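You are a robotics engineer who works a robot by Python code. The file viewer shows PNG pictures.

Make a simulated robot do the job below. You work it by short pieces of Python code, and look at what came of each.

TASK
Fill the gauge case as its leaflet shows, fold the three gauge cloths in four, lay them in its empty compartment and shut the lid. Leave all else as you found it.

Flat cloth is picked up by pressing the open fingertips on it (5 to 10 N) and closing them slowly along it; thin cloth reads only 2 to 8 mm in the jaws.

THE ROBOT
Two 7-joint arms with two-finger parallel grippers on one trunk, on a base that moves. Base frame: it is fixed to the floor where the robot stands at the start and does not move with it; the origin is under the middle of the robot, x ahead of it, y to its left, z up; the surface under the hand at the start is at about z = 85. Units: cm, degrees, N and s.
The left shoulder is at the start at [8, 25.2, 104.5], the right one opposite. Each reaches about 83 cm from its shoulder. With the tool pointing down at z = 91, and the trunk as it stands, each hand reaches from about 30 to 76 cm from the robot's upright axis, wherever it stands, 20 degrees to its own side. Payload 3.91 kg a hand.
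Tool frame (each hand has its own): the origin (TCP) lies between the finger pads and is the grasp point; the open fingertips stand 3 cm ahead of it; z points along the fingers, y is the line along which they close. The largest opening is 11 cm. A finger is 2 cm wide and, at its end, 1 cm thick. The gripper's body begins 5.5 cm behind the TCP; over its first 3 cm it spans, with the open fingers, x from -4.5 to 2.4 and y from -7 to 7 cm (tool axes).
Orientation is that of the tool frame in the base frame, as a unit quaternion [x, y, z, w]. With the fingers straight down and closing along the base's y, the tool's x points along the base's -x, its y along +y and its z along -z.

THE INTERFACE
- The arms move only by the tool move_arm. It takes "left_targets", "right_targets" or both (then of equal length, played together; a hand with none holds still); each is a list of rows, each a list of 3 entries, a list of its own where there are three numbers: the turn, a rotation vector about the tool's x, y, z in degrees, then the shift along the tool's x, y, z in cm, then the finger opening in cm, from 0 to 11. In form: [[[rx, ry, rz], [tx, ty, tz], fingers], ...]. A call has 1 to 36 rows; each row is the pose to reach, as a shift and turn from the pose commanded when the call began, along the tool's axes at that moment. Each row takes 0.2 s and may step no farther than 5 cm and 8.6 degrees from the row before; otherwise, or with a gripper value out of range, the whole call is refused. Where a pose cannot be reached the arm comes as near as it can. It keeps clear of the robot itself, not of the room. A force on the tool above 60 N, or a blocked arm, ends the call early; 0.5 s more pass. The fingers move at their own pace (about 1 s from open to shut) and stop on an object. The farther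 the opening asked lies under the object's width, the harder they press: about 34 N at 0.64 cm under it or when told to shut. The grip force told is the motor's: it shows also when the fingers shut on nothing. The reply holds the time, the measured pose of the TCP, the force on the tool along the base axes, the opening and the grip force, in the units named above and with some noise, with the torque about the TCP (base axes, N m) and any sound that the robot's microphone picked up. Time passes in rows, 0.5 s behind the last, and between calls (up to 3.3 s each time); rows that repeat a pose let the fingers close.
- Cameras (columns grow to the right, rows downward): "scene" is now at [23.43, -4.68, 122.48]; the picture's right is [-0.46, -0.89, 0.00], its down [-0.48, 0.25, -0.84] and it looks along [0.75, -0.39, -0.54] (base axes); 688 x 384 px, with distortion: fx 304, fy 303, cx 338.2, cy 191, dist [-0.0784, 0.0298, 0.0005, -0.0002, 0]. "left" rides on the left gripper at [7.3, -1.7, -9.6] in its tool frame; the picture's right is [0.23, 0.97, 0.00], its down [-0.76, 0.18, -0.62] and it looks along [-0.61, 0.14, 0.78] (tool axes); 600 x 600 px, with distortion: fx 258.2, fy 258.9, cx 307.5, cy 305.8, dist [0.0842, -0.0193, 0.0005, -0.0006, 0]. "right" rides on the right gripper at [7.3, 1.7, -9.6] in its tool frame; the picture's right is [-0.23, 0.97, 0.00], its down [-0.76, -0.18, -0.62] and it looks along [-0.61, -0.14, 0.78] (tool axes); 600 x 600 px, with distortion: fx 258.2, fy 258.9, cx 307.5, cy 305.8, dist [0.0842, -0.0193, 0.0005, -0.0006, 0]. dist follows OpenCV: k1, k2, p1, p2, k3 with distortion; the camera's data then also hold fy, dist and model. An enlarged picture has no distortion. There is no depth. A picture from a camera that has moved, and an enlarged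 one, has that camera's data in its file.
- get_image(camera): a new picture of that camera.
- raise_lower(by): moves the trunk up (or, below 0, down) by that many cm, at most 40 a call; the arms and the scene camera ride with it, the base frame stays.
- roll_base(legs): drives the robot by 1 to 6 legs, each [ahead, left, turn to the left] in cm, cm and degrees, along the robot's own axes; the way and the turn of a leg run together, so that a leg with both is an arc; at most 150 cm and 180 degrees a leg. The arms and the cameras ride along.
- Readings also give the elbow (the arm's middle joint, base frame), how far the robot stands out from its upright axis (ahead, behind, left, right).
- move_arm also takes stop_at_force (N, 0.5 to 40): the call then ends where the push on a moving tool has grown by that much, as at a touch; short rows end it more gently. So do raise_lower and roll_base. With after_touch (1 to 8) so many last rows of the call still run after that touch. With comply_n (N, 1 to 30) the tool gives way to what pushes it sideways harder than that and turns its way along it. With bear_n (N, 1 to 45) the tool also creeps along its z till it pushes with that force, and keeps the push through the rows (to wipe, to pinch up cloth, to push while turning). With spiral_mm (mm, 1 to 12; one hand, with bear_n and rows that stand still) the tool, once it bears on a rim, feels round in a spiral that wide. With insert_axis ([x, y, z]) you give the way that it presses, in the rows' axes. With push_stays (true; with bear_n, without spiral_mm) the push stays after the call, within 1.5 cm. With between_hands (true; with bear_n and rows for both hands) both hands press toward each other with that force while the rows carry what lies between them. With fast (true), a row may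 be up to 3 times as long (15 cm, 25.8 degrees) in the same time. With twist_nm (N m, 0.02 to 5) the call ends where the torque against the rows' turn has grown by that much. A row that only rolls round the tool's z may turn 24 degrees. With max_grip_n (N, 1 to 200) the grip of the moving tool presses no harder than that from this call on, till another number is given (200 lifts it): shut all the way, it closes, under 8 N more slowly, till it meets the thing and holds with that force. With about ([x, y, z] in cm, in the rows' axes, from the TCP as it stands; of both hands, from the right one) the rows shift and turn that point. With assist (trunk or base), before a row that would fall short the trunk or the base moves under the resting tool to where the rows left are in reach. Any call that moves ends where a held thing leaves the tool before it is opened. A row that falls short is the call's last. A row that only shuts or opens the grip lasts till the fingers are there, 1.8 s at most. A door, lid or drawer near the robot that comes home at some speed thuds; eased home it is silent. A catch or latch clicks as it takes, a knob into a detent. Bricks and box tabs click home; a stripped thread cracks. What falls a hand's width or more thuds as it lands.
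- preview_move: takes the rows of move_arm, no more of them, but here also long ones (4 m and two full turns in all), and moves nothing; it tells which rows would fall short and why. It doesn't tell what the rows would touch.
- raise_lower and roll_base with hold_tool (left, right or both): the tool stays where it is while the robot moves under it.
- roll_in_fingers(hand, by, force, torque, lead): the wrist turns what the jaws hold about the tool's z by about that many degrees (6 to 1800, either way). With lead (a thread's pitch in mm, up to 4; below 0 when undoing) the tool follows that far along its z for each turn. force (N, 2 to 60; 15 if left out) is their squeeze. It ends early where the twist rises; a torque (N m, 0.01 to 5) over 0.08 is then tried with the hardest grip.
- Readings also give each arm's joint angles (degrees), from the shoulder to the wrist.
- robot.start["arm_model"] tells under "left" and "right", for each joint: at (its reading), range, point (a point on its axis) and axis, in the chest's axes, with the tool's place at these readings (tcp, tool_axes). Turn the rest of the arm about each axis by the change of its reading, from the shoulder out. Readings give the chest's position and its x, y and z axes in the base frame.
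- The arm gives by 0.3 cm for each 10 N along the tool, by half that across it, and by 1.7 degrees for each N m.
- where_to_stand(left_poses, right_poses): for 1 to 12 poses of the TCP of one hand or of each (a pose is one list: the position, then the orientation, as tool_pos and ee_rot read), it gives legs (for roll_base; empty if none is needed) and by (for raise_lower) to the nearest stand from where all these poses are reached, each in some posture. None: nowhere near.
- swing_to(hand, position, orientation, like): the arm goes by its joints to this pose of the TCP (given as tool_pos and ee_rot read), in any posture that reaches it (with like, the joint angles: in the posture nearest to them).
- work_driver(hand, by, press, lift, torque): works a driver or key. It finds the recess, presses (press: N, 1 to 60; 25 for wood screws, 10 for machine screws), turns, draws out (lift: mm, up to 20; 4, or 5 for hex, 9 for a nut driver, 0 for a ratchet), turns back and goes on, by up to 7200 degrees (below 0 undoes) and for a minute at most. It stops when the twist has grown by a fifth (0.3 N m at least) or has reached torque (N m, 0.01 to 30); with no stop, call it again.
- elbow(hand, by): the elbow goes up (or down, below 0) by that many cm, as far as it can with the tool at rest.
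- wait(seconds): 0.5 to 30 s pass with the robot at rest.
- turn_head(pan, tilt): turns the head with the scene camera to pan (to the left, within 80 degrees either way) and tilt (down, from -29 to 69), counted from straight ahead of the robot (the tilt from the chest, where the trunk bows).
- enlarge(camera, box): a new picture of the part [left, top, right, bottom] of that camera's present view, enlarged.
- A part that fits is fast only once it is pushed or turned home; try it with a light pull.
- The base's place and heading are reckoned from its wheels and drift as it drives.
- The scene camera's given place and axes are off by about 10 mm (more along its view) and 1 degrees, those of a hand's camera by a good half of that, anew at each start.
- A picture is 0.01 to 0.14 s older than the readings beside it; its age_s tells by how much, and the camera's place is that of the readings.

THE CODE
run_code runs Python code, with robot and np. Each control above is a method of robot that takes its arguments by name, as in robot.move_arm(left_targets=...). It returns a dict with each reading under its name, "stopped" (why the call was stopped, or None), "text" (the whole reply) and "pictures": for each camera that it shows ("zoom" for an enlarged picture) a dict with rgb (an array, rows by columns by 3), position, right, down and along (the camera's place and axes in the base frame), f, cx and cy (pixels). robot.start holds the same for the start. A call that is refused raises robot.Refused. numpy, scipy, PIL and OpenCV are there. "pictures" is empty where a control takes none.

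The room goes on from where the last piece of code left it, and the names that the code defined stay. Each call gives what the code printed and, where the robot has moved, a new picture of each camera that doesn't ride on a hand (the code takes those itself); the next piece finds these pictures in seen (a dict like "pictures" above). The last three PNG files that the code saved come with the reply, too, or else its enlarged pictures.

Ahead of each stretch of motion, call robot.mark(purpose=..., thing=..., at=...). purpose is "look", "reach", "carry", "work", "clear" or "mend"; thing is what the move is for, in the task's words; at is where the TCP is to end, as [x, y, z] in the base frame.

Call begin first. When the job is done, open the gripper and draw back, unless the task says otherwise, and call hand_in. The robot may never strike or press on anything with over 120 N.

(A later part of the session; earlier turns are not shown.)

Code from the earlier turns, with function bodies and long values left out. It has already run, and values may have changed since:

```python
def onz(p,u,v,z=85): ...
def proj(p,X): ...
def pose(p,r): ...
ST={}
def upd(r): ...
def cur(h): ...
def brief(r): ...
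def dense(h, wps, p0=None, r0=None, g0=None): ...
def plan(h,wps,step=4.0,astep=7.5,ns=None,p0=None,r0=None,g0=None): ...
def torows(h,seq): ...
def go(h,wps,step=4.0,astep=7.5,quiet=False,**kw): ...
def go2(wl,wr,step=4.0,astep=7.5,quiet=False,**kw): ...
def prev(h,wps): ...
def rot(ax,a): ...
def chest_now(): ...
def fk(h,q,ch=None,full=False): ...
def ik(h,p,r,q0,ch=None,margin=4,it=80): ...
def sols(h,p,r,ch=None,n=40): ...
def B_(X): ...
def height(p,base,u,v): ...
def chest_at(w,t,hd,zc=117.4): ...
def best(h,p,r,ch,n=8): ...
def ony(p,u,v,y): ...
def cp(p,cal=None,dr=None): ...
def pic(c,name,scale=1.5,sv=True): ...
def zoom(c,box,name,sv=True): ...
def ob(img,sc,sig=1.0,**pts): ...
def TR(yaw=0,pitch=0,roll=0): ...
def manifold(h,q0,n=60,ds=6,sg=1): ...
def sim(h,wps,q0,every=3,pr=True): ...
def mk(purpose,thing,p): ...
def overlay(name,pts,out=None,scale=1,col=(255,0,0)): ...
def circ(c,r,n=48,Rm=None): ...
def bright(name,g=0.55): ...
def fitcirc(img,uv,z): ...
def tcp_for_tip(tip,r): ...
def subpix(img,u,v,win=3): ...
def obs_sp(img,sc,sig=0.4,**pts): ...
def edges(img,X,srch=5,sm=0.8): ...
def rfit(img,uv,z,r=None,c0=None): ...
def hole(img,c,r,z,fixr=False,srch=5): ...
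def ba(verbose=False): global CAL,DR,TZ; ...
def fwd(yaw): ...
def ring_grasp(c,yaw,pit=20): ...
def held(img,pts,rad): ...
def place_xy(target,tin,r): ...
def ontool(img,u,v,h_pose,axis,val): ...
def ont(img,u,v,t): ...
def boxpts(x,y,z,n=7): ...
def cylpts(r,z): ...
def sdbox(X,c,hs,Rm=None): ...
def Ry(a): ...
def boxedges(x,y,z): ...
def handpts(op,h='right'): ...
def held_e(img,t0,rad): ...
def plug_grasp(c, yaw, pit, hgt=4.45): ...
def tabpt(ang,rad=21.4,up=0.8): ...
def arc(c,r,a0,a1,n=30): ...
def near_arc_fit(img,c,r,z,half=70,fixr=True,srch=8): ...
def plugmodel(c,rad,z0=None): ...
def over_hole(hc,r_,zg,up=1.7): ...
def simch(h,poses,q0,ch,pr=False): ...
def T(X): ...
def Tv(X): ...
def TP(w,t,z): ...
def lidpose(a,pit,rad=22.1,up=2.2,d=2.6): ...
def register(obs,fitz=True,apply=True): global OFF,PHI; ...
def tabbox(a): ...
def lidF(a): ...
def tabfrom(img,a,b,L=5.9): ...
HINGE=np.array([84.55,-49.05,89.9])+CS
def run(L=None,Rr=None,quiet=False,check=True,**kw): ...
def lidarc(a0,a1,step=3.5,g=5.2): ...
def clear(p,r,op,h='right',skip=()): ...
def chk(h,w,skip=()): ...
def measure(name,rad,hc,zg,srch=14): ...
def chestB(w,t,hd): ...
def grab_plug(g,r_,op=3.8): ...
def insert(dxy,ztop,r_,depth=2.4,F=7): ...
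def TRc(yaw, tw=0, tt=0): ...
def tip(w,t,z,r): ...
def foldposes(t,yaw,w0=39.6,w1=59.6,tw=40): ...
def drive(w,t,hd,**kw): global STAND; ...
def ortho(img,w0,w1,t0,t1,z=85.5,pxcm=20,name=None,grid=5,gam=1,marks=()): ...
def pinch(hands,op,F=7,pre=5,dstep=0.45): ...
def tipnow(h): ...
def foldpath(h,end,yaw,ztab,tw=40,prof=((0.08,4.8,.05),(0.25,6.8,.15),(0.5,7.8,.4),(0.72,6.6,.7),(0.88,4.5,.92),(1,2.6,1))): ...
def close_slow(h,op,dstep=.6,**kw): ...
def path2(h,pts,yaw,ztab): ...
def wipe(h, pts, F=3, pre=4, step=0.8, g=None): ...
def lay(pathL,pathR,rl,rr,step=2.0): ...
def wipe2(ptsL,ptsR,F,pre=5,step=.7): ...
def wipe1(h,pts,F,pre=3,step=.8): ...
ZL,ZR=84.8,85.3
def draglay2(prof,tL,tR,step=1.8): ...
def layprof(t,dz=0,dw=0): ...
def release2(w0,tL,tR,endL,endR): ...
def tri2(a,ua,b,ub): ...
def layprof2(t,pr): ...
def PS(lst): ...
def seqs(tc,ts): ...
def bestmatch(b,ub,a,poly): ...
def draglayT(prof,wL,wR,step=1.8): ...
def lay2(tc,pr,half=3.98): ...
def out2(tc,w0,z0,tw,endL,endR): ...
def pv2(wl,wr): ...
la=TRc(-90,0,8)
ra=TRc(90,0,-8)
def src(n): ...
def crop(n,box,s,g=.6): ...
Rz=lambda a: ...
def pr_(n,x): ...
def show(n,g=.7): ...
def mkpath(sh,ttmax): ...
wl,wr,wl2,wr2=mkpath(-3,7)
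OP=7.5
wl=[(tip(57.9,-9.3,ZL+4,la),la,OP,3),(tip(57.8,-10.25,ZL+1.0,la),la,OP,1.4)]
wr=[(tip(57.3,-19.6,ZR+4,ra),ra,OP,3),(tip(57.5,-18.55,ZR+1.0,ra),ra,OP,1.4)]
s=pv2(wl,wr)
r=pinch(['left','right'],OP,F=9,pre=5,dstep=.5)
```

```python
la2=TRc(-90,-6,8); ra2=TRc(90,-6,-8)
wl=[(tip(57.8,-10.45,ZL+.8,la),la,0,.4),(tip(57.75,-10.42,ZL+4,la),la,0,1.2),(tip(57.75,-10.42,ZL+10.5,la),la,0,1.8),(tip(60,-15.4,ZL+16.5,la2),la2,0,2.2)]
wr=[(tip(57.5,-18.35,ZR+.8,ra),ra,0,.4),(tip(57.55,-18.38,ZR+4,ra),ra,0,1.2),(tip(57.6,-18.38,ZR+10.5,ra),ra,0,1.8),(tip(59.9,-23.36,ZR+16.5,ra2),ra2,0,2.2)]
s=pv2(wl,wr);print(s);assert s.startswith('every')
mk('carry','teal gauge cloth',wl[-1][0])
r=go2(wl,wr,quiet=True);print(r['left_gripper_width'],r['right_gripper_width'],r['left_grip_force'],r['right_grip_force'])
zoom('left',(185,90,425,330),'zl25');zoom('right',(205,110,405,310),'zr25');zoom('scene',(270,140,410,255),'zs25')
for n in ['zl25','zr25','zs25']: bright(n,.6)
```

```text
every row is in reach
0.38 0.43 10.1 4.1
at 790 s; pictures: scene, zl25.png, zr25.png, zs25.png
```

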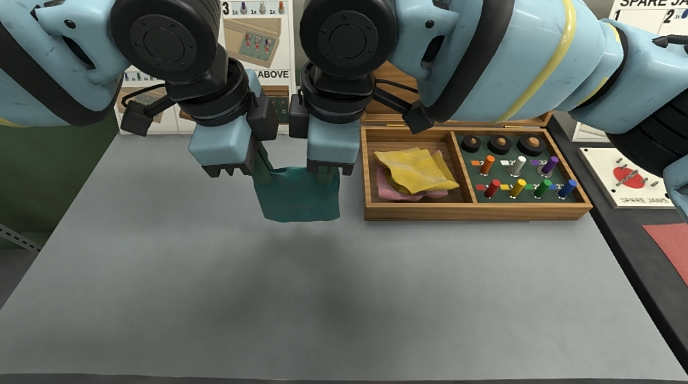

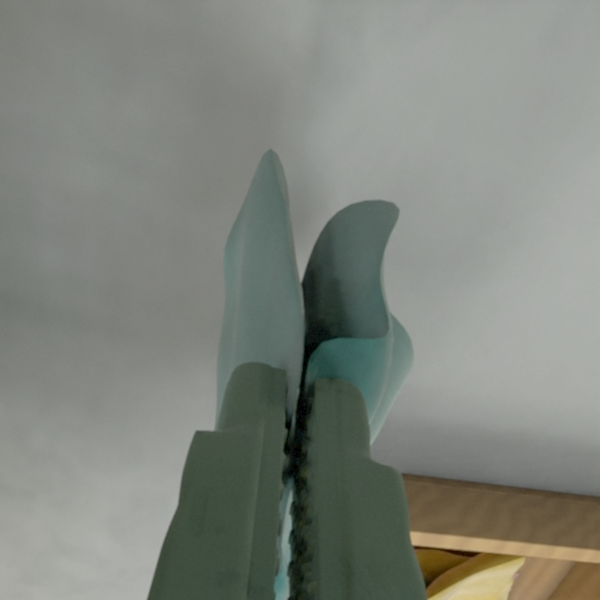

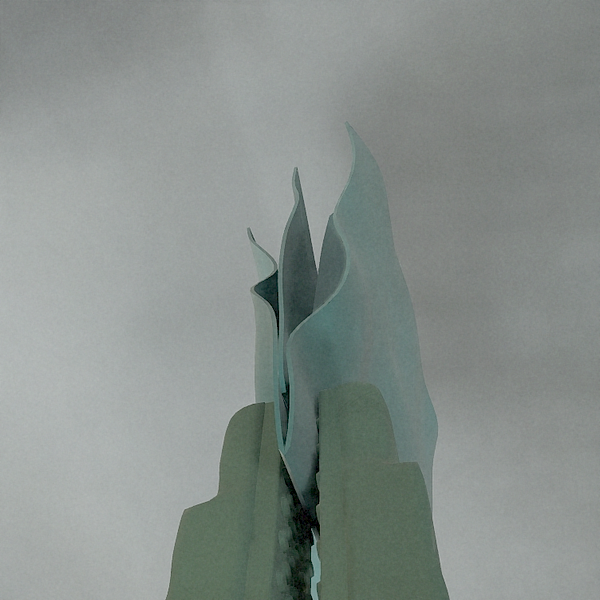

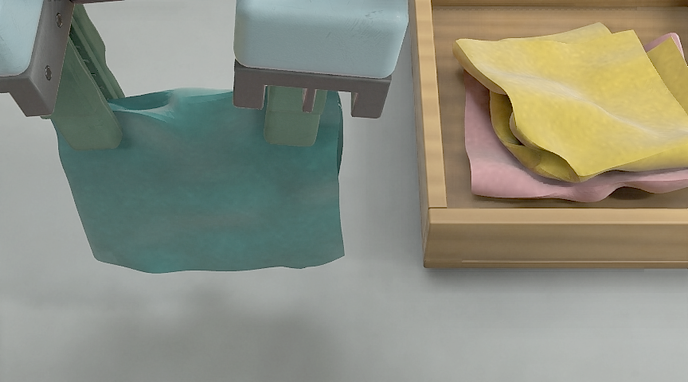

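```python
a=cp('zs25');b=cp('zr25');c=cp('zl25')
print('near open',tri2(a,(344,257),b,(347,121)));print('near spine',tri2(a,(97,262),c,(271,150)))
for uv in [(250,228),(296,167),(330,215)]: print(uv,[T(onz(b,*uv,z+.17)).round(1).tolist() for z in(92,93,94)])
for uv in [(398,208),(360,203)]: print(uv,[T(onz(c,*uv,z+.17)).round(1).tolist() for z in(91.5,92.5,93.5)])
print(tipnow('left'),tipnow('right'))
```

```text
near open (array([ 59.2, -25.3,  92.3]), np.float64(0.1))
near spine (array([ 59.4, -13.3,  91.3]), np.float64(0.25))
(250, 228) [[62.1, -23.4, 92.0], [61.9, -23.8, 93.0], [61.7, -24.2, 94.0]]
(296, 167) [[60.6, -24.6, 92.0], [60.4, -24.9, 93.0], [60.3, -25.2, 94.0]]
(330, 215) [[60.0, -23.3, 92.0], [59.9, -23.7, 93.0], [59.8, -24.1, 94.0]]
(398, 208) [[63.5, -14.2, 91.5], [63.2, -13.8, 92.5], [62.9, -13.5, 93.5]]
(360, 203) [[62.3, -14.2, 91.5], [62.1, -13.9, 92.5], [61.9, -13.6, 93.5]]
[ 60.03 -15.33 100.86] [ 59.95 -23.28 101.4 ]
at 790 s; pictures: none, as the robot has not moved
```

```python
tcT=-39.5
PRT=[(69,7.5,102.0,-16,2.8),(77.0,0,100.6,-25,2.6),(78.9,0,97.9,-28,1.5)]
PRT2=[(77.5,0,95.9,-31,1.3),(75.4,0,94.0,-35,1.4),(73.1,0,92.3,-40,1.4),(70.9,0,91.1,-45,1.2)]
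wl,wr=lay2(tcT,PRT+PRT2);s=pv2(wl,wr);print(s);assert s.startswith('every')
wl,wr=lay2(tcT,PRT)
mk('carry','teal gauge cloth',lay2(tcT,PRT2)[0][-1][0])
r=go2(wl,wr,quiet=True);print(r['left_gripper_width'],r['right_gripper_width'],r['left_grip_force'],r['right_grip_force'])
zoom('left',(175,90,425,340),'zl26');zoom('right',(185,90,435,340),'zr26');zoom('scene',(350,90,480,210),'zs26')
for n in ['zl26','zr26','zs26']: bright(n,.6)
```

```text
every row is in reach
0.36 0.43 9.9 3.8
at 794 s; pictures: scene, zl26.png, zr26.png, zs26.png
```

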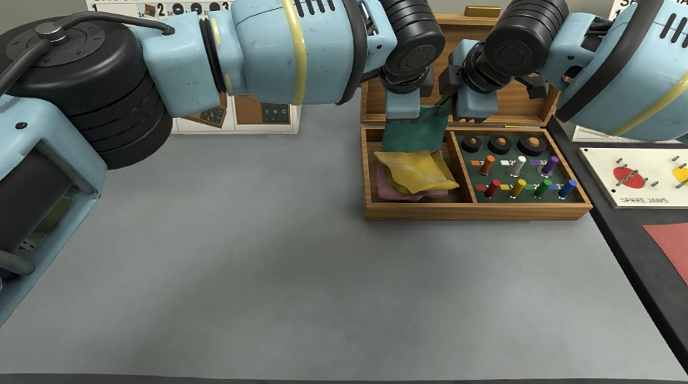

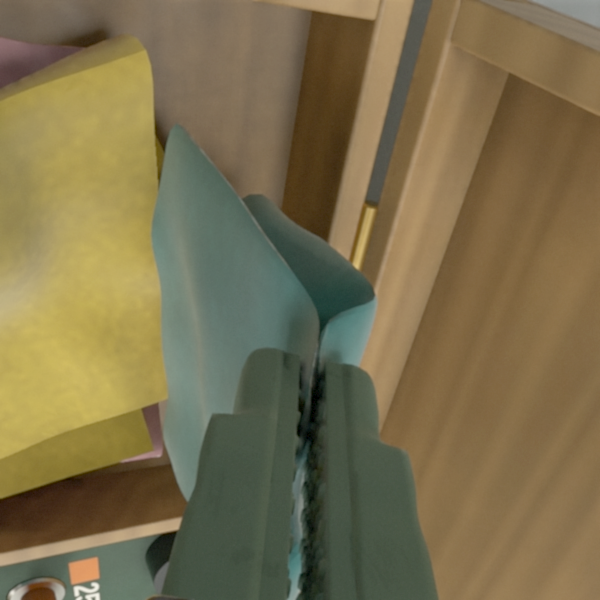

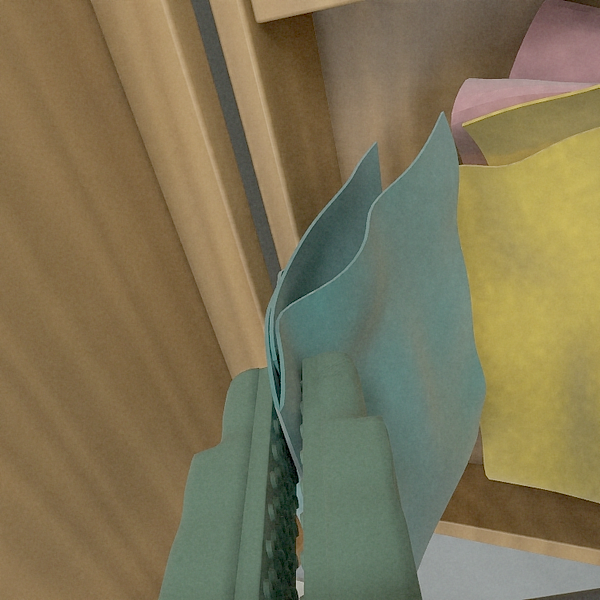

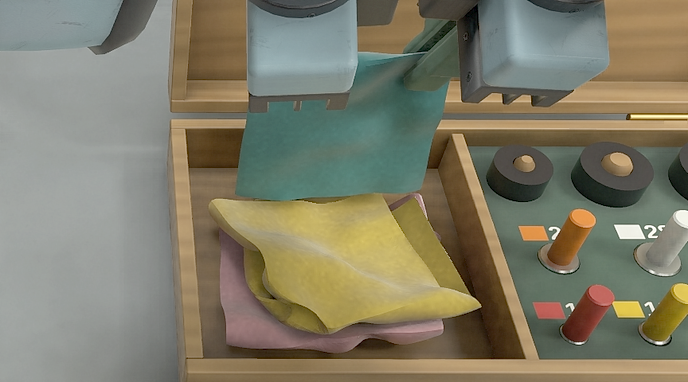

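```python
a=cp('zs26');b=cp('zr26');c=cp('zl26')
print('near open',tri2(a,(420,191),b,(443,112)));print('near spine',tri2(a,(236,195),c,(176,127)))
print('yellow L',tri2(a,(212,201),c,(140,39)),tri2(a,(212,201),b,(485,479)));print('yellow R',tri2(a,(380,194),c,(166,400)),tri2(a,(380,194),b,(458,165)))
print('yellow R2',tri2(a,(414,196),b,(463,125)));print('yellow front right',)
for uv in [(377,143),(281,270)]: print(uv,[T(onz(b,*uv,z+.17)).round(1).tolist() for z in(88,89,90,92)])
print(tipnow('left'),tipnow('right'))
```

```text
near open (array([ 78.5, -45.7,  88.5]), np.float64(0.08))
near spine (array([ 79. , -33.7,  87.3]), np.float64(0.02))
yellow L (array([ 77.9, -31.9,  87.8]), np.float64(0.36)) (array([ 77.4, -31.9,  88.5]), np.float64(0.27))
yellow R (array([ 79.1, -43.3,  87.5]), np.float64(0.13)) (array([ 78.8, -43.6,  87.4]), np.float64(0.69))
yellow R2 (array([ 78.1, -45.2,  88.4]), np.float64(0.03))
yellow front right
(377, 143) [[80.8, -44.8, 88.0], [80.3, -45.2, 89.0], [79.9, -45.5, 90.0], [79.0, -46.3, 92.0]]
(281, 270) [[85.2, -40.7, 88.0], [84.5, -41.2, 89.0], [83.9, -41.8, 90.0], [82.5, -43.0, 92.0]]
[ 78.8  -35.64  97.33] [ 78.97 -43.5   97.99]
at 794 s; pictures: none, as the robot has not moved
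```

```python
PRT2=[(77.0,0,96.5,-31,1.3),(74.7,0,95.0,-35,1.3),(72.3,0,93.1,-40,1.3),(70.2,0,91.2,-45,1.1)]
wl,wr=lay2(tcT,PRT2)
r=go2(wl,wr,quiet=True);print(r['left_gripper_width'],r['right_gripper_width'],r['left_contact_force'],r['right_contact_force'])
zoom('left',(170,100,420,350),'zl27');zoom('right',(175,100,425,350),'zr27');zoom('scene',(350,100,480,225),'zs27')
for n in ['zl27','zr27','zs27']: bright(n,.65)
```

```text
0.36 0.43 [0.3, -0.4, 0.3] [0.1, 0.2, 0.2]
at 797 s; pictures: scene, zl27.png, zr27.png, zs27.png
```

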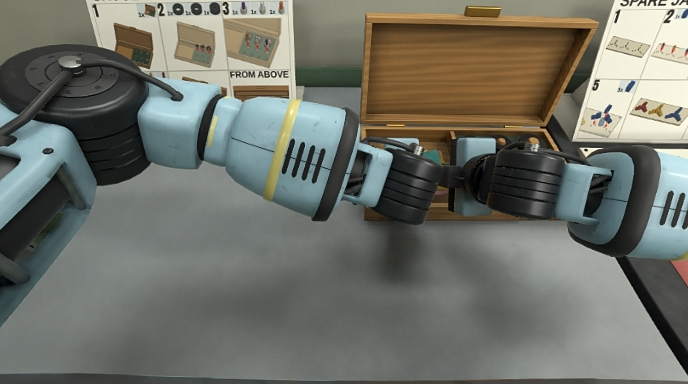

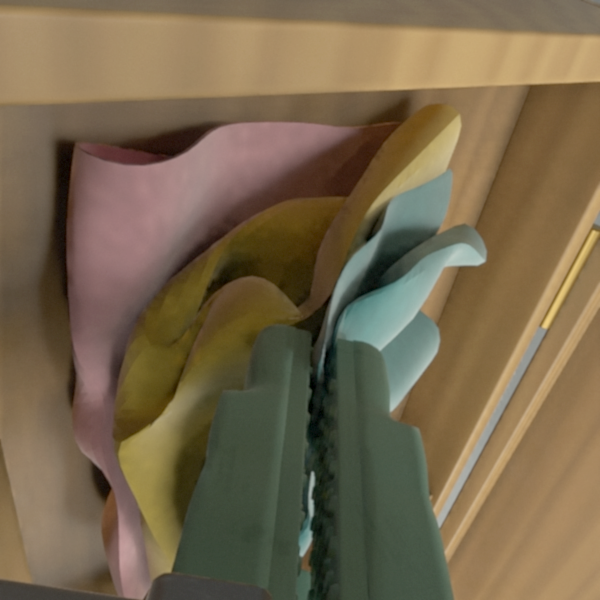

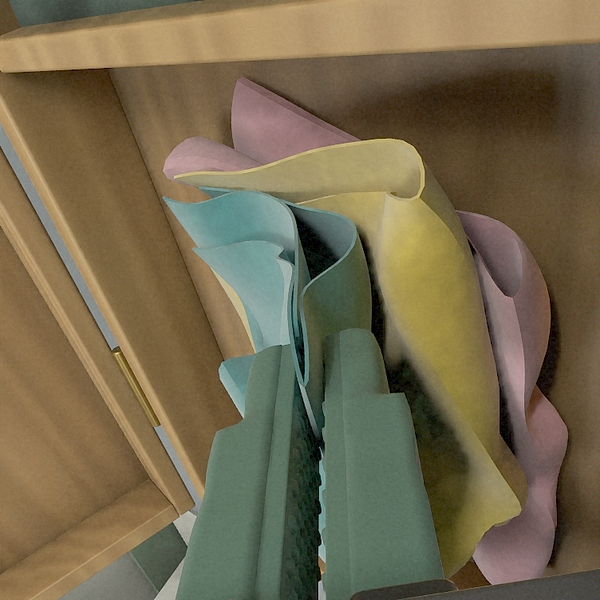

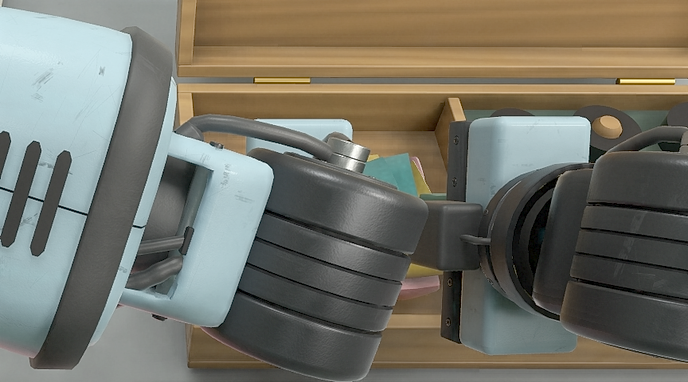

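```python
mk('clear','teal gauge cloth',tip(63,-47,101,TRc(90,-15,0)))
r=out2(tcT,70.2,91.2,-45,(62,-18,100),(63,-47,101))
zoom('scene',[355,120,475,225],'zs28');bright('zs28',.7);zoom('right',[150,130,400,380],'zr28');bright('zr28',.7)
ortho('zs28',60,86,-52,-28,z=88.5,pxcm=34,gam=.7,grid=2)
```

```text
at 801 s; pictures: scene, zs28.png, zr28.png, o_zs28.png
```

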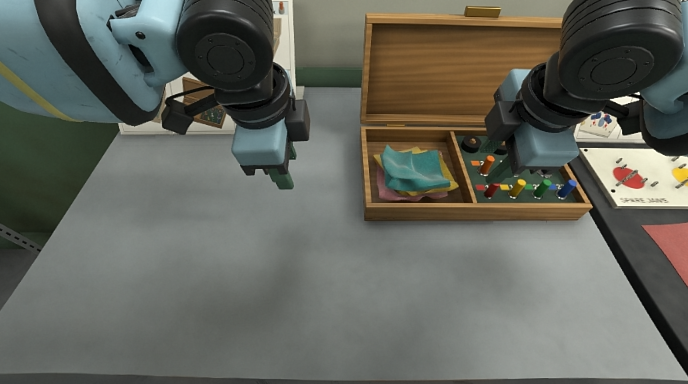

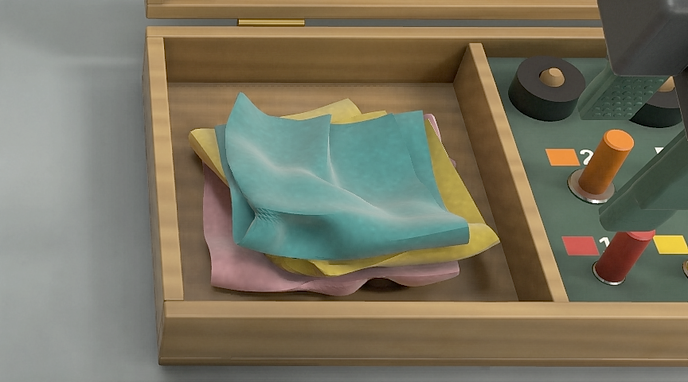

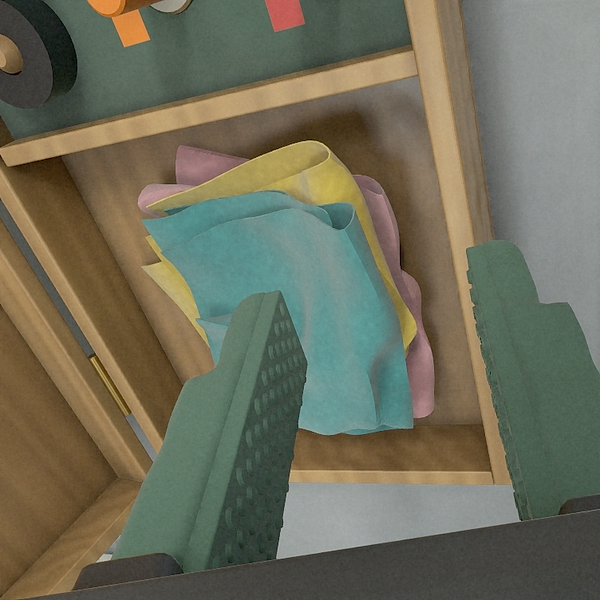

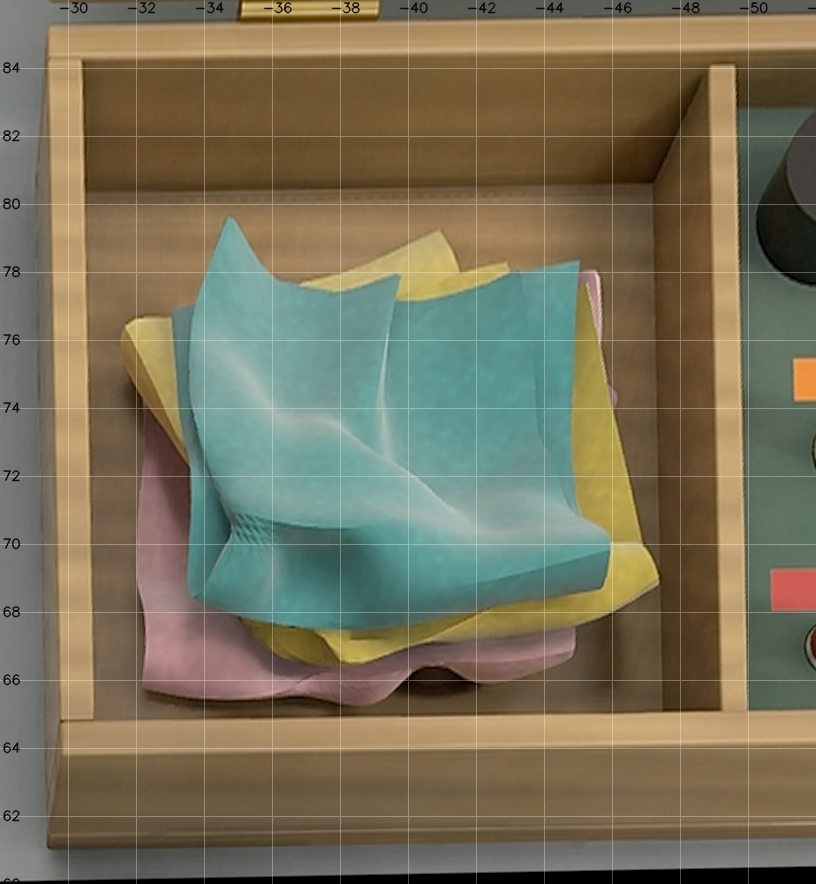

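```python
a=cp('zs28');b=cp('zr28')
print('fold right',tri2(a,(468,224),b,(350,204)));print('fold left',tri2(a,(236,243),b,(412,428)));print('hump',tri2(a,(257,210),b,(370,368)))
print('corners',tri2(a,(422,111),b,(144,220)),tri2(a,(388,117),b,(146,247)));print('pleat',tri2(a,(331,116),b,(197,319)))
print('wall corner',tri2(a,(166,301),b,(509,485)))
print(HINGE)
```

```text
fold right (array([ 67.6, -45. ,  90.7]), np.float64(0.99))
fold left (array([ 67.4, -33.4,  89.8]), np.float64(0.13))
hump (array([ 70.3, -35.2,  87.8]), np.float64(1.55))
corners (array([ 78.1, -45. ,  88.6]), np.float64(0.16)) (array([ 79.1, -43.4,  87.5]), np.float64(0.56))
pleat (array([ 77.6, -39.7,  88.6]), np.float64(0.03))
wall corner (array([ 63.2, -29.8,  90.2]), np.float64(0.65))
[ 84.2  -50.57  89.9 ]
at 801 s; pictures: none, as the robot has not moved
```

```python
zoom('scene',[450,0,520,40],'zs29');bright('zs29',.7)
pic('right','r29',scale=1.6);bright('r29',.7)
def arcp(a0,a1,step,ps,po,g=5.2):
    n=int(np.ceil(abs(a1-a0)/step));return [(*lidpose(a,ps+(po-ps)*a/101,22.2-.05*a/101,2.3-.5*a/101),g) for a in np.linspace(a0,a1,n+1)[1:]]
for ps,po in [(42,15),(35,15),(30,15),(42,25)]:
    g0,rl0=lidpose(101,po,22.15,1.8)
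    app=plan('right',[(TP(74,-50,112),TR(45,15),7.5,4),(g0+B_([-1.5,0,4]),rl0,7.5,4),(g0,rl0,7.5,4)],astep=20)[0]
    rows=app+arcp(101,0,6,ps,po)
    idx=np.unique(np.linspace(0,len(rows)-1,min(len(rows),36)).round().astype(int))
    print(ps,po,len(app),len(rows),robot.preview_move(right_targets=torows('right',[rows[i] for i in idx]))['text'][:420])
print(ST['chest position'],T(ST['chest position']),ST['right_joint angles'])
```

```text
42 15 10 27 right hand would fall short: row 9, 10 (row 9: the arm is stretched; short by 1.1 cm and 0.0 degrees; another posture of the arm reaches the last pose; with assist the robot looks for a place from which the rows are in reach)
35 15 10 27 right hand would fall short: row 9, 10 (row 9: the arm is stretched; short by 1.1 cm and 0.0 degrees; another posture of the arm reaches the last pose; with assist the robot looks for a place from which the rows are in reach)
30 15 10 27 right hand would fall short: row 9, 10 (row 9: the arm is stretched; short by 1.1 cm and 0.0 degrees; another posture of the arm reaches the last pose; with assist the robot looks for a place from which the rows are in reach)
42 25 10 27 every row is in reach
[10.35, -31.01, 117.96] [ 19.57 -26.17 117.79] [112.4, 50.5, -79.2, 122.2, 80.6, -94.0, -19.3]
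at 801 s; pictures: scene, zs29.png, r29.png
```

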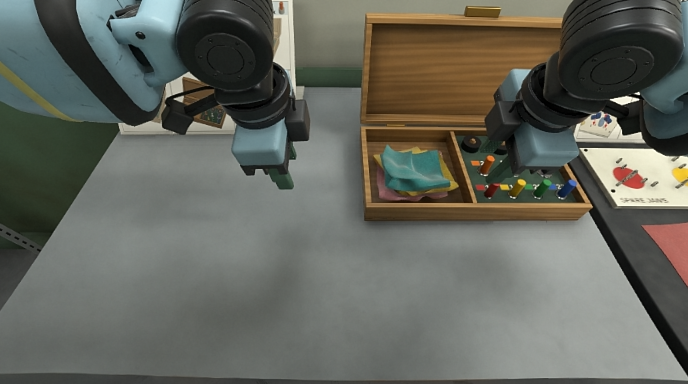

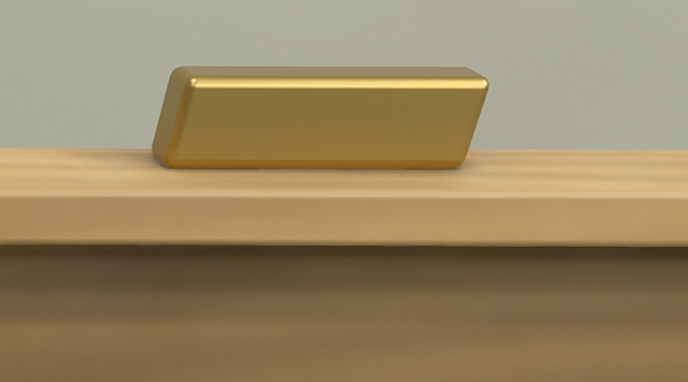

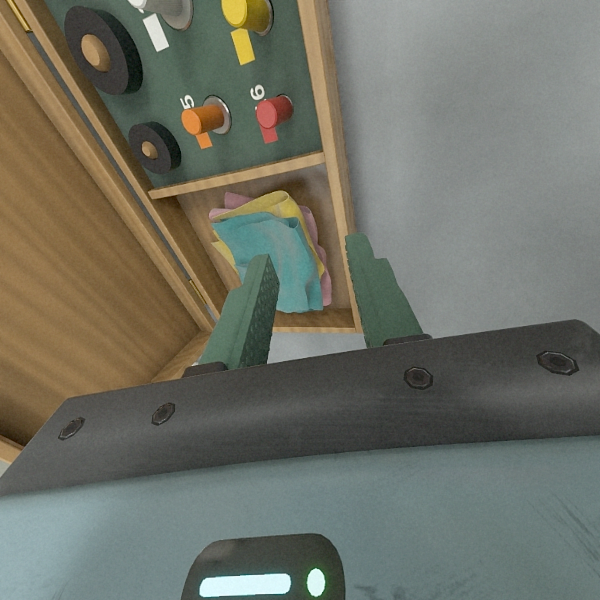

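```python
g0,rl0=lidpose(101,25,22.3,1.8);print(T(g0+rl0.apply([0,0,3])))
dz=rl0.apply([0,0,1])
lrest=TRc(-75,-12,8)
wr=[(tip(71,-49,109,TR(50,18)),TR(50,18),6,4),(g0-4.5*dz+B_([-1.0,0,0]),rl0,7.8,4)]
wl=[(tip(56,-10,102,lrest),lrest,6,4),(tip(52,-3,103,lrest),lrest,7,4)]
s=pv2(wl,wr);print(s);assert s.startswith('every')
mk('reach','lid of the gauge case',g0)
r=go2(wl,wr,quiet=True);print(tipnow('right'))
zoom('right',[200,120,420,340],'zr30');bright('zr30',.6)
pic('right','r30');bright('r30',.7)
zoom('scene',[440,0,530,50],'zs30')
```

```text
[ 90.39 -50.57 111.08]
every row is in reach
[ 87.47 -50.76 115.27]
at 804 s; pictures: scene, zr30.png, r30.png, zs30.png
```

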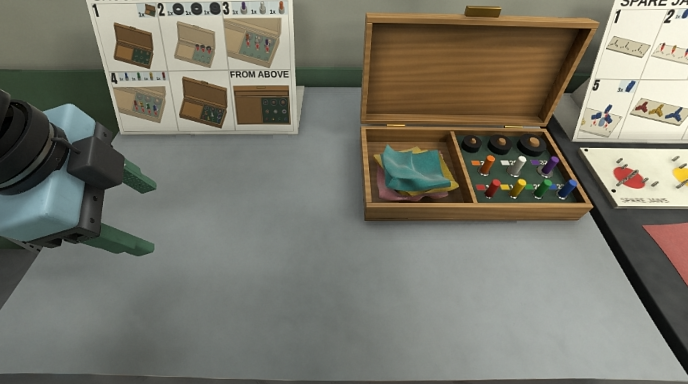

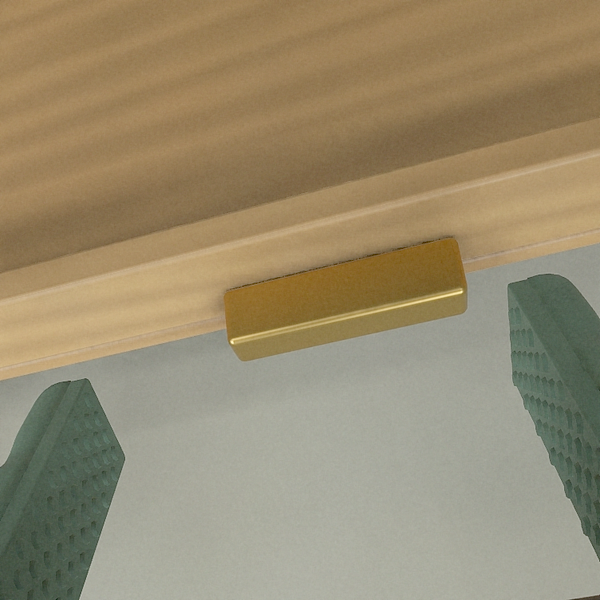

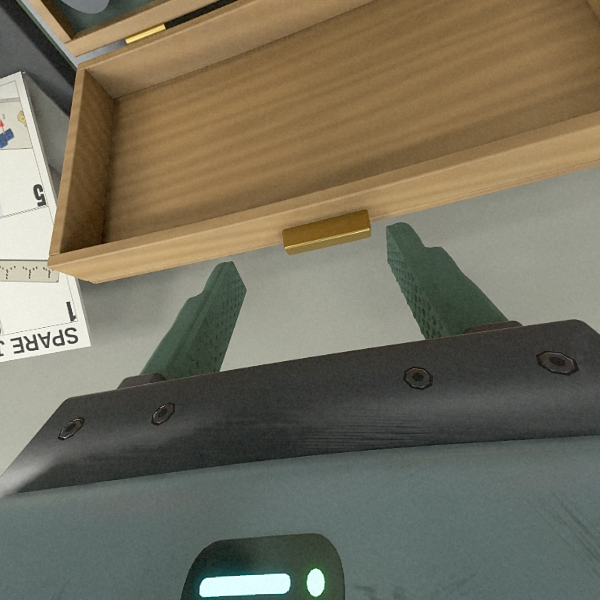

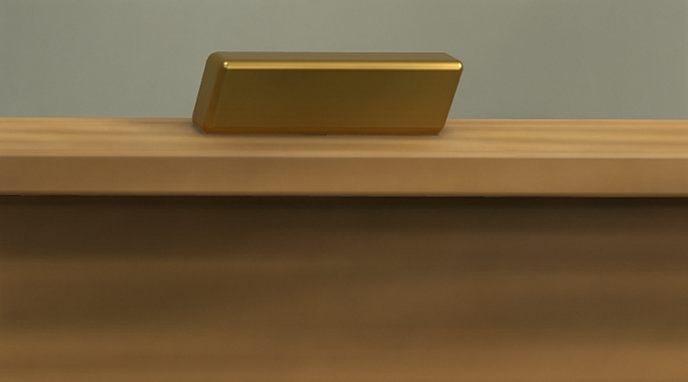

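```python
from scipy.optimize import least_squares
b=cp('zr30');a=cp('zs30');f=cp('r30')
# tab front face (up=1.65): base right, base left, top left, top right
mod=[(21.1,1.65,-3.05),(21.1,1.65,3.05),(22.55,1.65,3.05),(22.55,1.65,-3.05)]
obs=np.array([(224,291),(457,237),(467,289),(227,345)],float)
def pts(dx,ang=101): return np.array([TP(*(tabpt(ang,rd,up)+[0,t,0]+dx)) for rd,up,t in mod])
print(proj(b,pts(np.zeros(3))).round(0))
sol=least_squares(lambda x:(proj(b,pts(x))-obs).ravel(),np.zeros(3));print('mono',sol.x,np.abs(sol.fun).max())
for us,ub in [((222,62),(467,289)),((463,62),(227,345)),((203,134),(457,237)),((440,134),(224,291))]: print(tri2(a,us,b,ub))
print([np.round(tabpt(101,rd,up)+[0,t,0],2) for rd,up,t in mod])
zoom('right',[50,0,230,110],'zr31');bright('zr31',.7)
```

```text
[[194. 291.]
 [433. 235.]
 [444. 288.]
 [200. 341.]]
mono [ 0.48  0.6  -0.19] 2.9380589618573367
(array([ 90.6, -47. , 111.5]), np.float64(0.03))
(array([ 91. , -53.1, 111.4]), np.float64(0.13))
(array([ 90.3, -46.9, 110. ]), np.float64(0.1))
(array([ 90.5, -53. , 109.9]), np.float64(0.07))
[array([ 89.85, -53.62, 110.3 ]), array([ 89.85, -47.52, 110.3 ]), array([ 90.12, -47.52, 111.72]), array([ 90.12, -53.62, 111.72])]
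at 804 s; pictures: zr31.png
```

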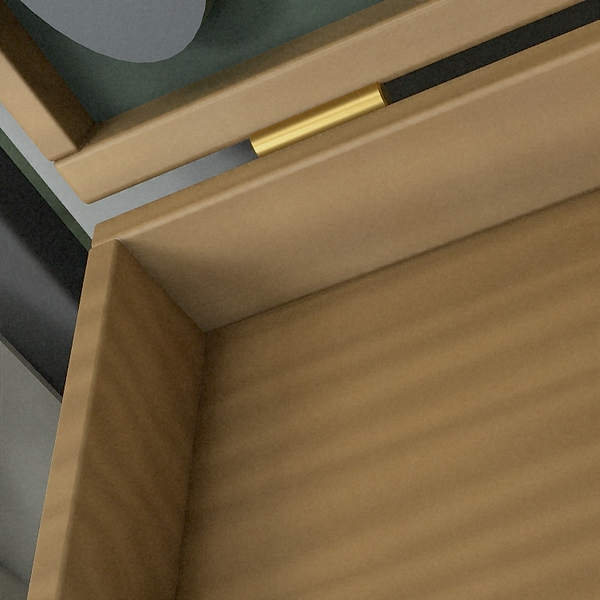

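```python
h=cp('zr31')
for uv in [(253,148),(383,93)]: print('hinge',T(onz(h,*uv,89.9+.17)))
print('back wall corner',T(onz(h,87,203,89.8+.17)))
for uv in [(50,265),(200,228),(400,173),(598,122)]: print('rim',T(onz(f,*uv,110.3+.17)))
s_=cp('zs28')
for uv in [(238,22),(304,22)]: print('hinge scene',T(onz(s_,*uv,89.9+.17)))
pic('scene','s31',sv=False);ortho('s31',58,88,-74,-26,z=89.8,pxcm=22,gam=.8,grid=2,marks=[HINGE])
```

```text
hinge [ 85.17 -64.8   89.9 ]
hinge [ 85.07 -60.81  89.9 ]
back wall corner [ 85.06 -70.02  89.8 ]
rim [ 88.73 -70.08 110.3 ]
rim [ 88.34 -58.12 110.3 ]
rim [ 87.96 -45.1  110.3 ]
rim [ 88.19 -35.64 110.3 ]
hinge scene [ 84.07 -34.77  89.9 ]
hinge scene [ 84.14 -38.7   89.9 ]
at 804 s; pictures: o_s31.png
```

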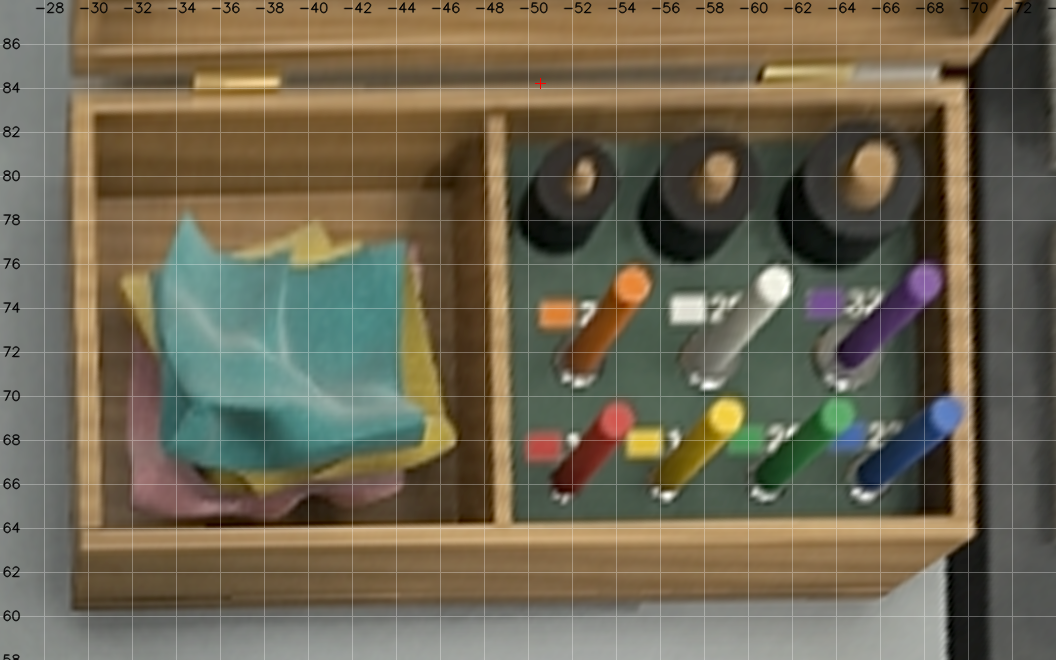

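```python
HINGE=np.array([84.7,-50.05,89.7]);CY=0.9
def lidpose2(a,pit,rad,up,d=2.6,H=None):
    H=HINGE if H is None else H
    a_=np.radians(a);off=Rz(CY).apply([-rad*np.cos(a_)+up*np.sin(a_),0,rad*np.sin(a_)+up*np.cos(a_)])
    r_=Rz(CY)*TR(0,pit);return TP(*(H+off))-r_.apply([0,0,d]),r_
def lp(a):
    s=max(a,0)/101
    return lidpose2(a,42+(25-42)*s,22.2+.1*s,2.3-.45*s,H=HINGE+np.array([-.15,0,.2])*(1-s))
def arc2(a0,a1,step,g=5.2):
    n=int(np.ceil(abs(a1-a0)/step));return [(*lp(a),g) for a in np.linspace(a0,a1,n+1)[1:]]
g0,rl0=lp(101);dz=rl0.apply([0,0,1])
rows=plan('right',[(g0-1.2*dz,rl0,7.6,1.5),(g0,rl0,7.6,.6)])[0]
allr=rows+arc2(101,0,4)
print(robot.preview_move(right_targets=torows('right',allr))['text'][:300])
mk('reach','lid of the gauge case',g0)
r=go('right',[(g0-1.2*dz,rl0,7.6,1.5)],quiet=True)
r=go('right',[(g0,rl0,7.4,.4)],stop_at_force=3,quiet=True);print(r['stopped'],r['right_contact_force'],tipnow('right'))
zoom('right',[200,140,420,360],'zr32');bright('zr32',.6)
zoom('scene',[440,0,530,50],'zs32')
```

```text
every row is in reach
None [0.0, -1.0, 0.5] [ 91.01 -49.95 110.93]
at 807 s; pictures: scene, zr32.png, zs32.png
```

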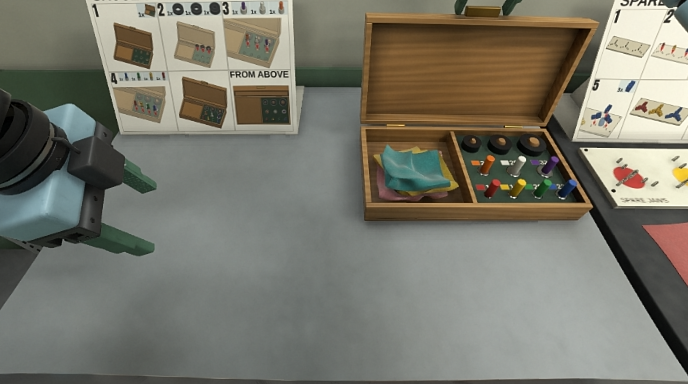

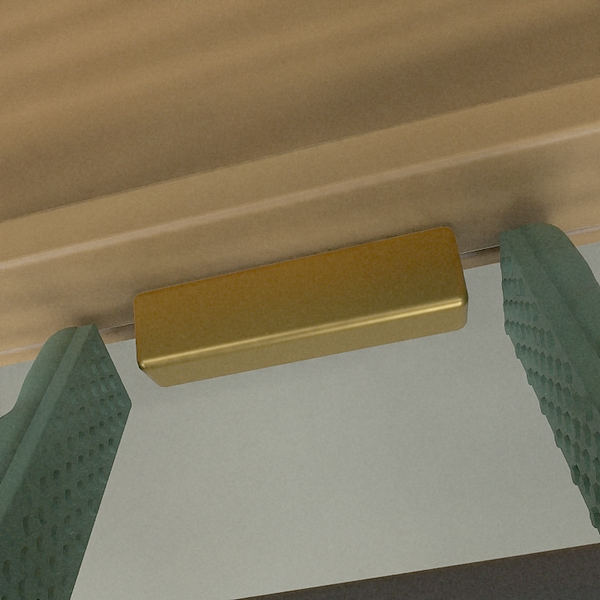

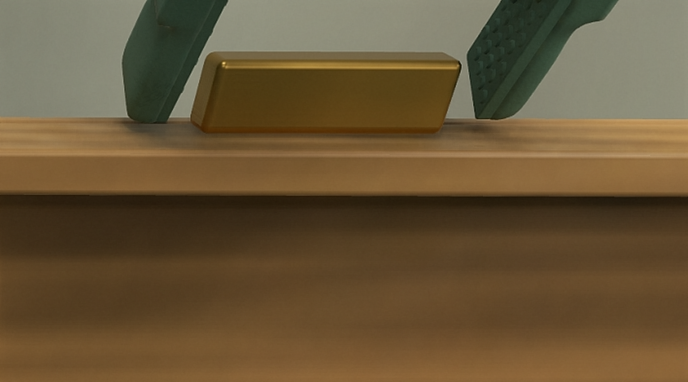

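```python
mk('work','lid of the gauge case',lp(0)[0])
p,q_=cur('right')
r=go('right',[(p,rl0,5.2),(p,rl0,5.2)],quiet=True,check=False);lidF(101)
assert 5.7<ST['right_gripper_width']<6.2
r=run(Rr=arc2(101,97,2)+arc2(97,45,3.8),quiet=True);print(r['stopped']);lidF(45)
zoom('right',[200,140,420,360],'zr33');bright('zr33',.6)
```

```text
a 101 radial 0.3 opening 0.1 side -0.5 w 5.99 q [121.3, 19.1, -75.2, 42.5, 73.2, -84.2, 21.5]
None
a 45 radial 0.8 opening -0.3 side -1.8 w 5.99 q [114.7, 55.1, -77.4, 120.0, 66.4, -85.8, 63.8]
at 811 s; pictures: scene, zr33.png
```

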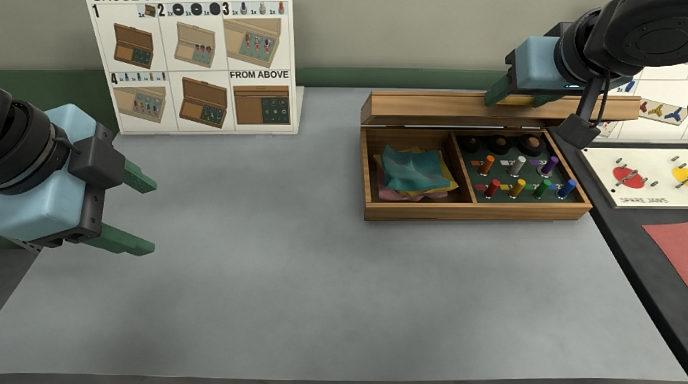

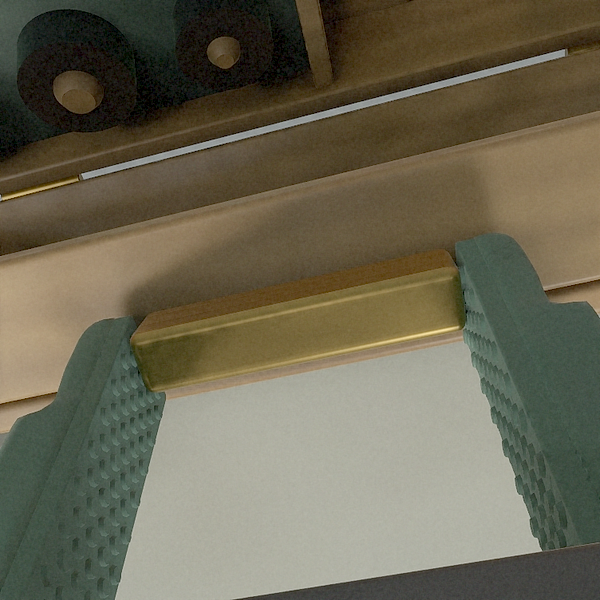

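```python
r=run(Rr=arc2(45,12,3.7)+arc2(12,4,1.6),quiet=True);print(r['stopped']);lidF(4)
zoom('right',[200,140,420,360],'zr34');bright('zr34',.6)
zoom('scene',[345,110,485,235],'zs34')
```

```text
None
a 4 radial 1.3 opening -0.8 side 1.8 w 5.99 q [97.1, 63.7, -88.0, 140.3, 35.1, -79.6, 81.2]
at 814 s; pictures: scene, zr34.png, zs34.png
```

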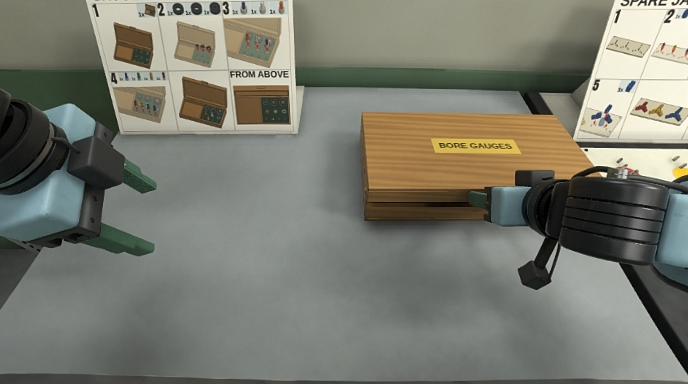

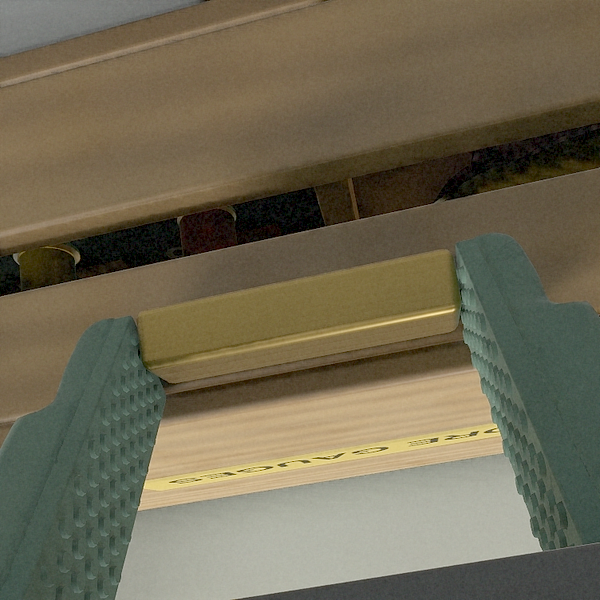

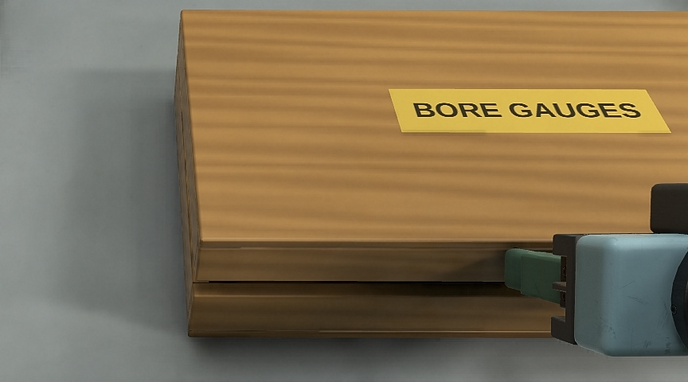

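```python
r=run(Rr=arc2(4,-0.6,.4),quiet=True,stop_at_force=5);print(r['stopped'],[x for x in r['text'].split('\n') if 'heard' in x]);lidF(0);print(tipnow('right'))
zoom('right',[200,140,420,360],'zr35');bright('zr35',.6)
zoom('scene',[345,110,485,235],'zs35')
```

```text
["stopped in row 12 (right hand): the force on the tool changed by as much as was asked; the commanded pose now lies on the row's line, as far along as the tool got"]
stopped in row 12 (right hand): the force on the tool changed by as much as was asked; the commanded pose now lies on the row's line, as far along as the tool got []
a 0 radial 2.1 opening -0.1 side -0.8 w 5.98 q [94.5, 63.9, -88.9, 140.2, 31.0, -78.3, 82.4]
[ 62.46 -50.45  92.07]
at 817 s; pictures: scene, zr35.png, zs35.png
```

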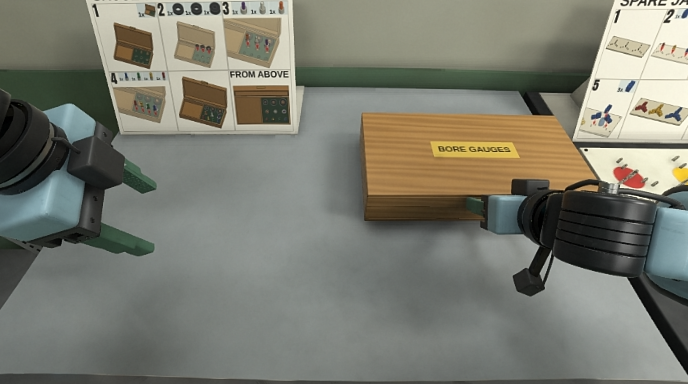

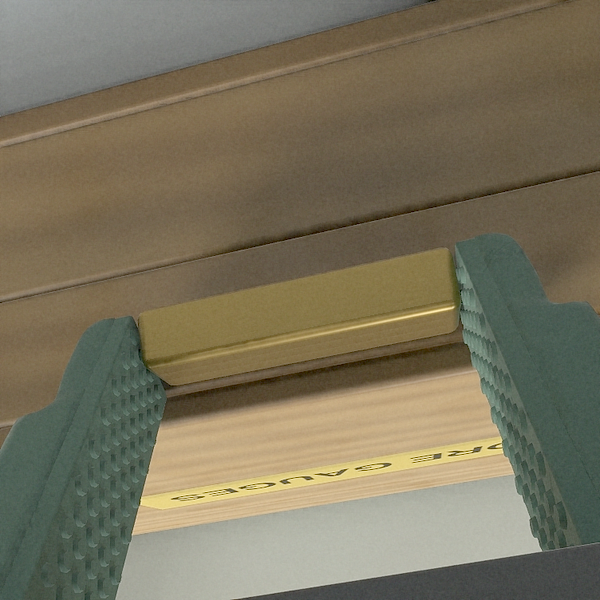

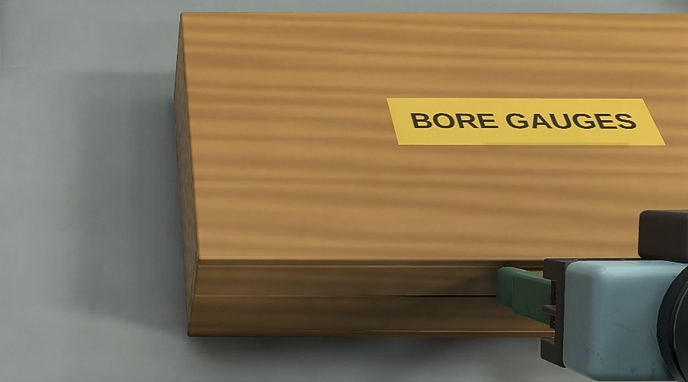

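```python
p,q_=cur('right');r1=Rz(CY)*TR(0,38);r2=TR(8,14)
wr=[(p,q_,7.8,1),(tip(61.0,-50.4,94.6,r1),r1,8.2,1.5),(tip(54,-54,104,r2),r2,9,3.5)]
s=robot.preview_move(right_targets=torows('right',plan('right',wr)[0]))['text'];print(s[:300]);assert s.startswith('every')
mk('clear','lid of the gauge case',wr[-1][0])
r=go('right',wr[:1],quiet=True);print(r['right_gripper_width'])
assert r['right_gripper_width']>7
r=go('right',wr[1:],quiet=True);print(r['stopped'],tipnow('right'),r['right_contact_force'],[x for x in r['text'].split('\n') if 'heard' in x])
pic('scene','s36',scale=2)
pic('right','r36');bright('r36',.7)
zoom('scene',[345,95,605,240],'zs36')
```

```text
every row is in reach
7.78
None [ 54.26 -54.09 104.06] [0.3, -0.6, 0.5] []
at 819 s; pictures: scene, s36.png, r36.png, zs36.png
```

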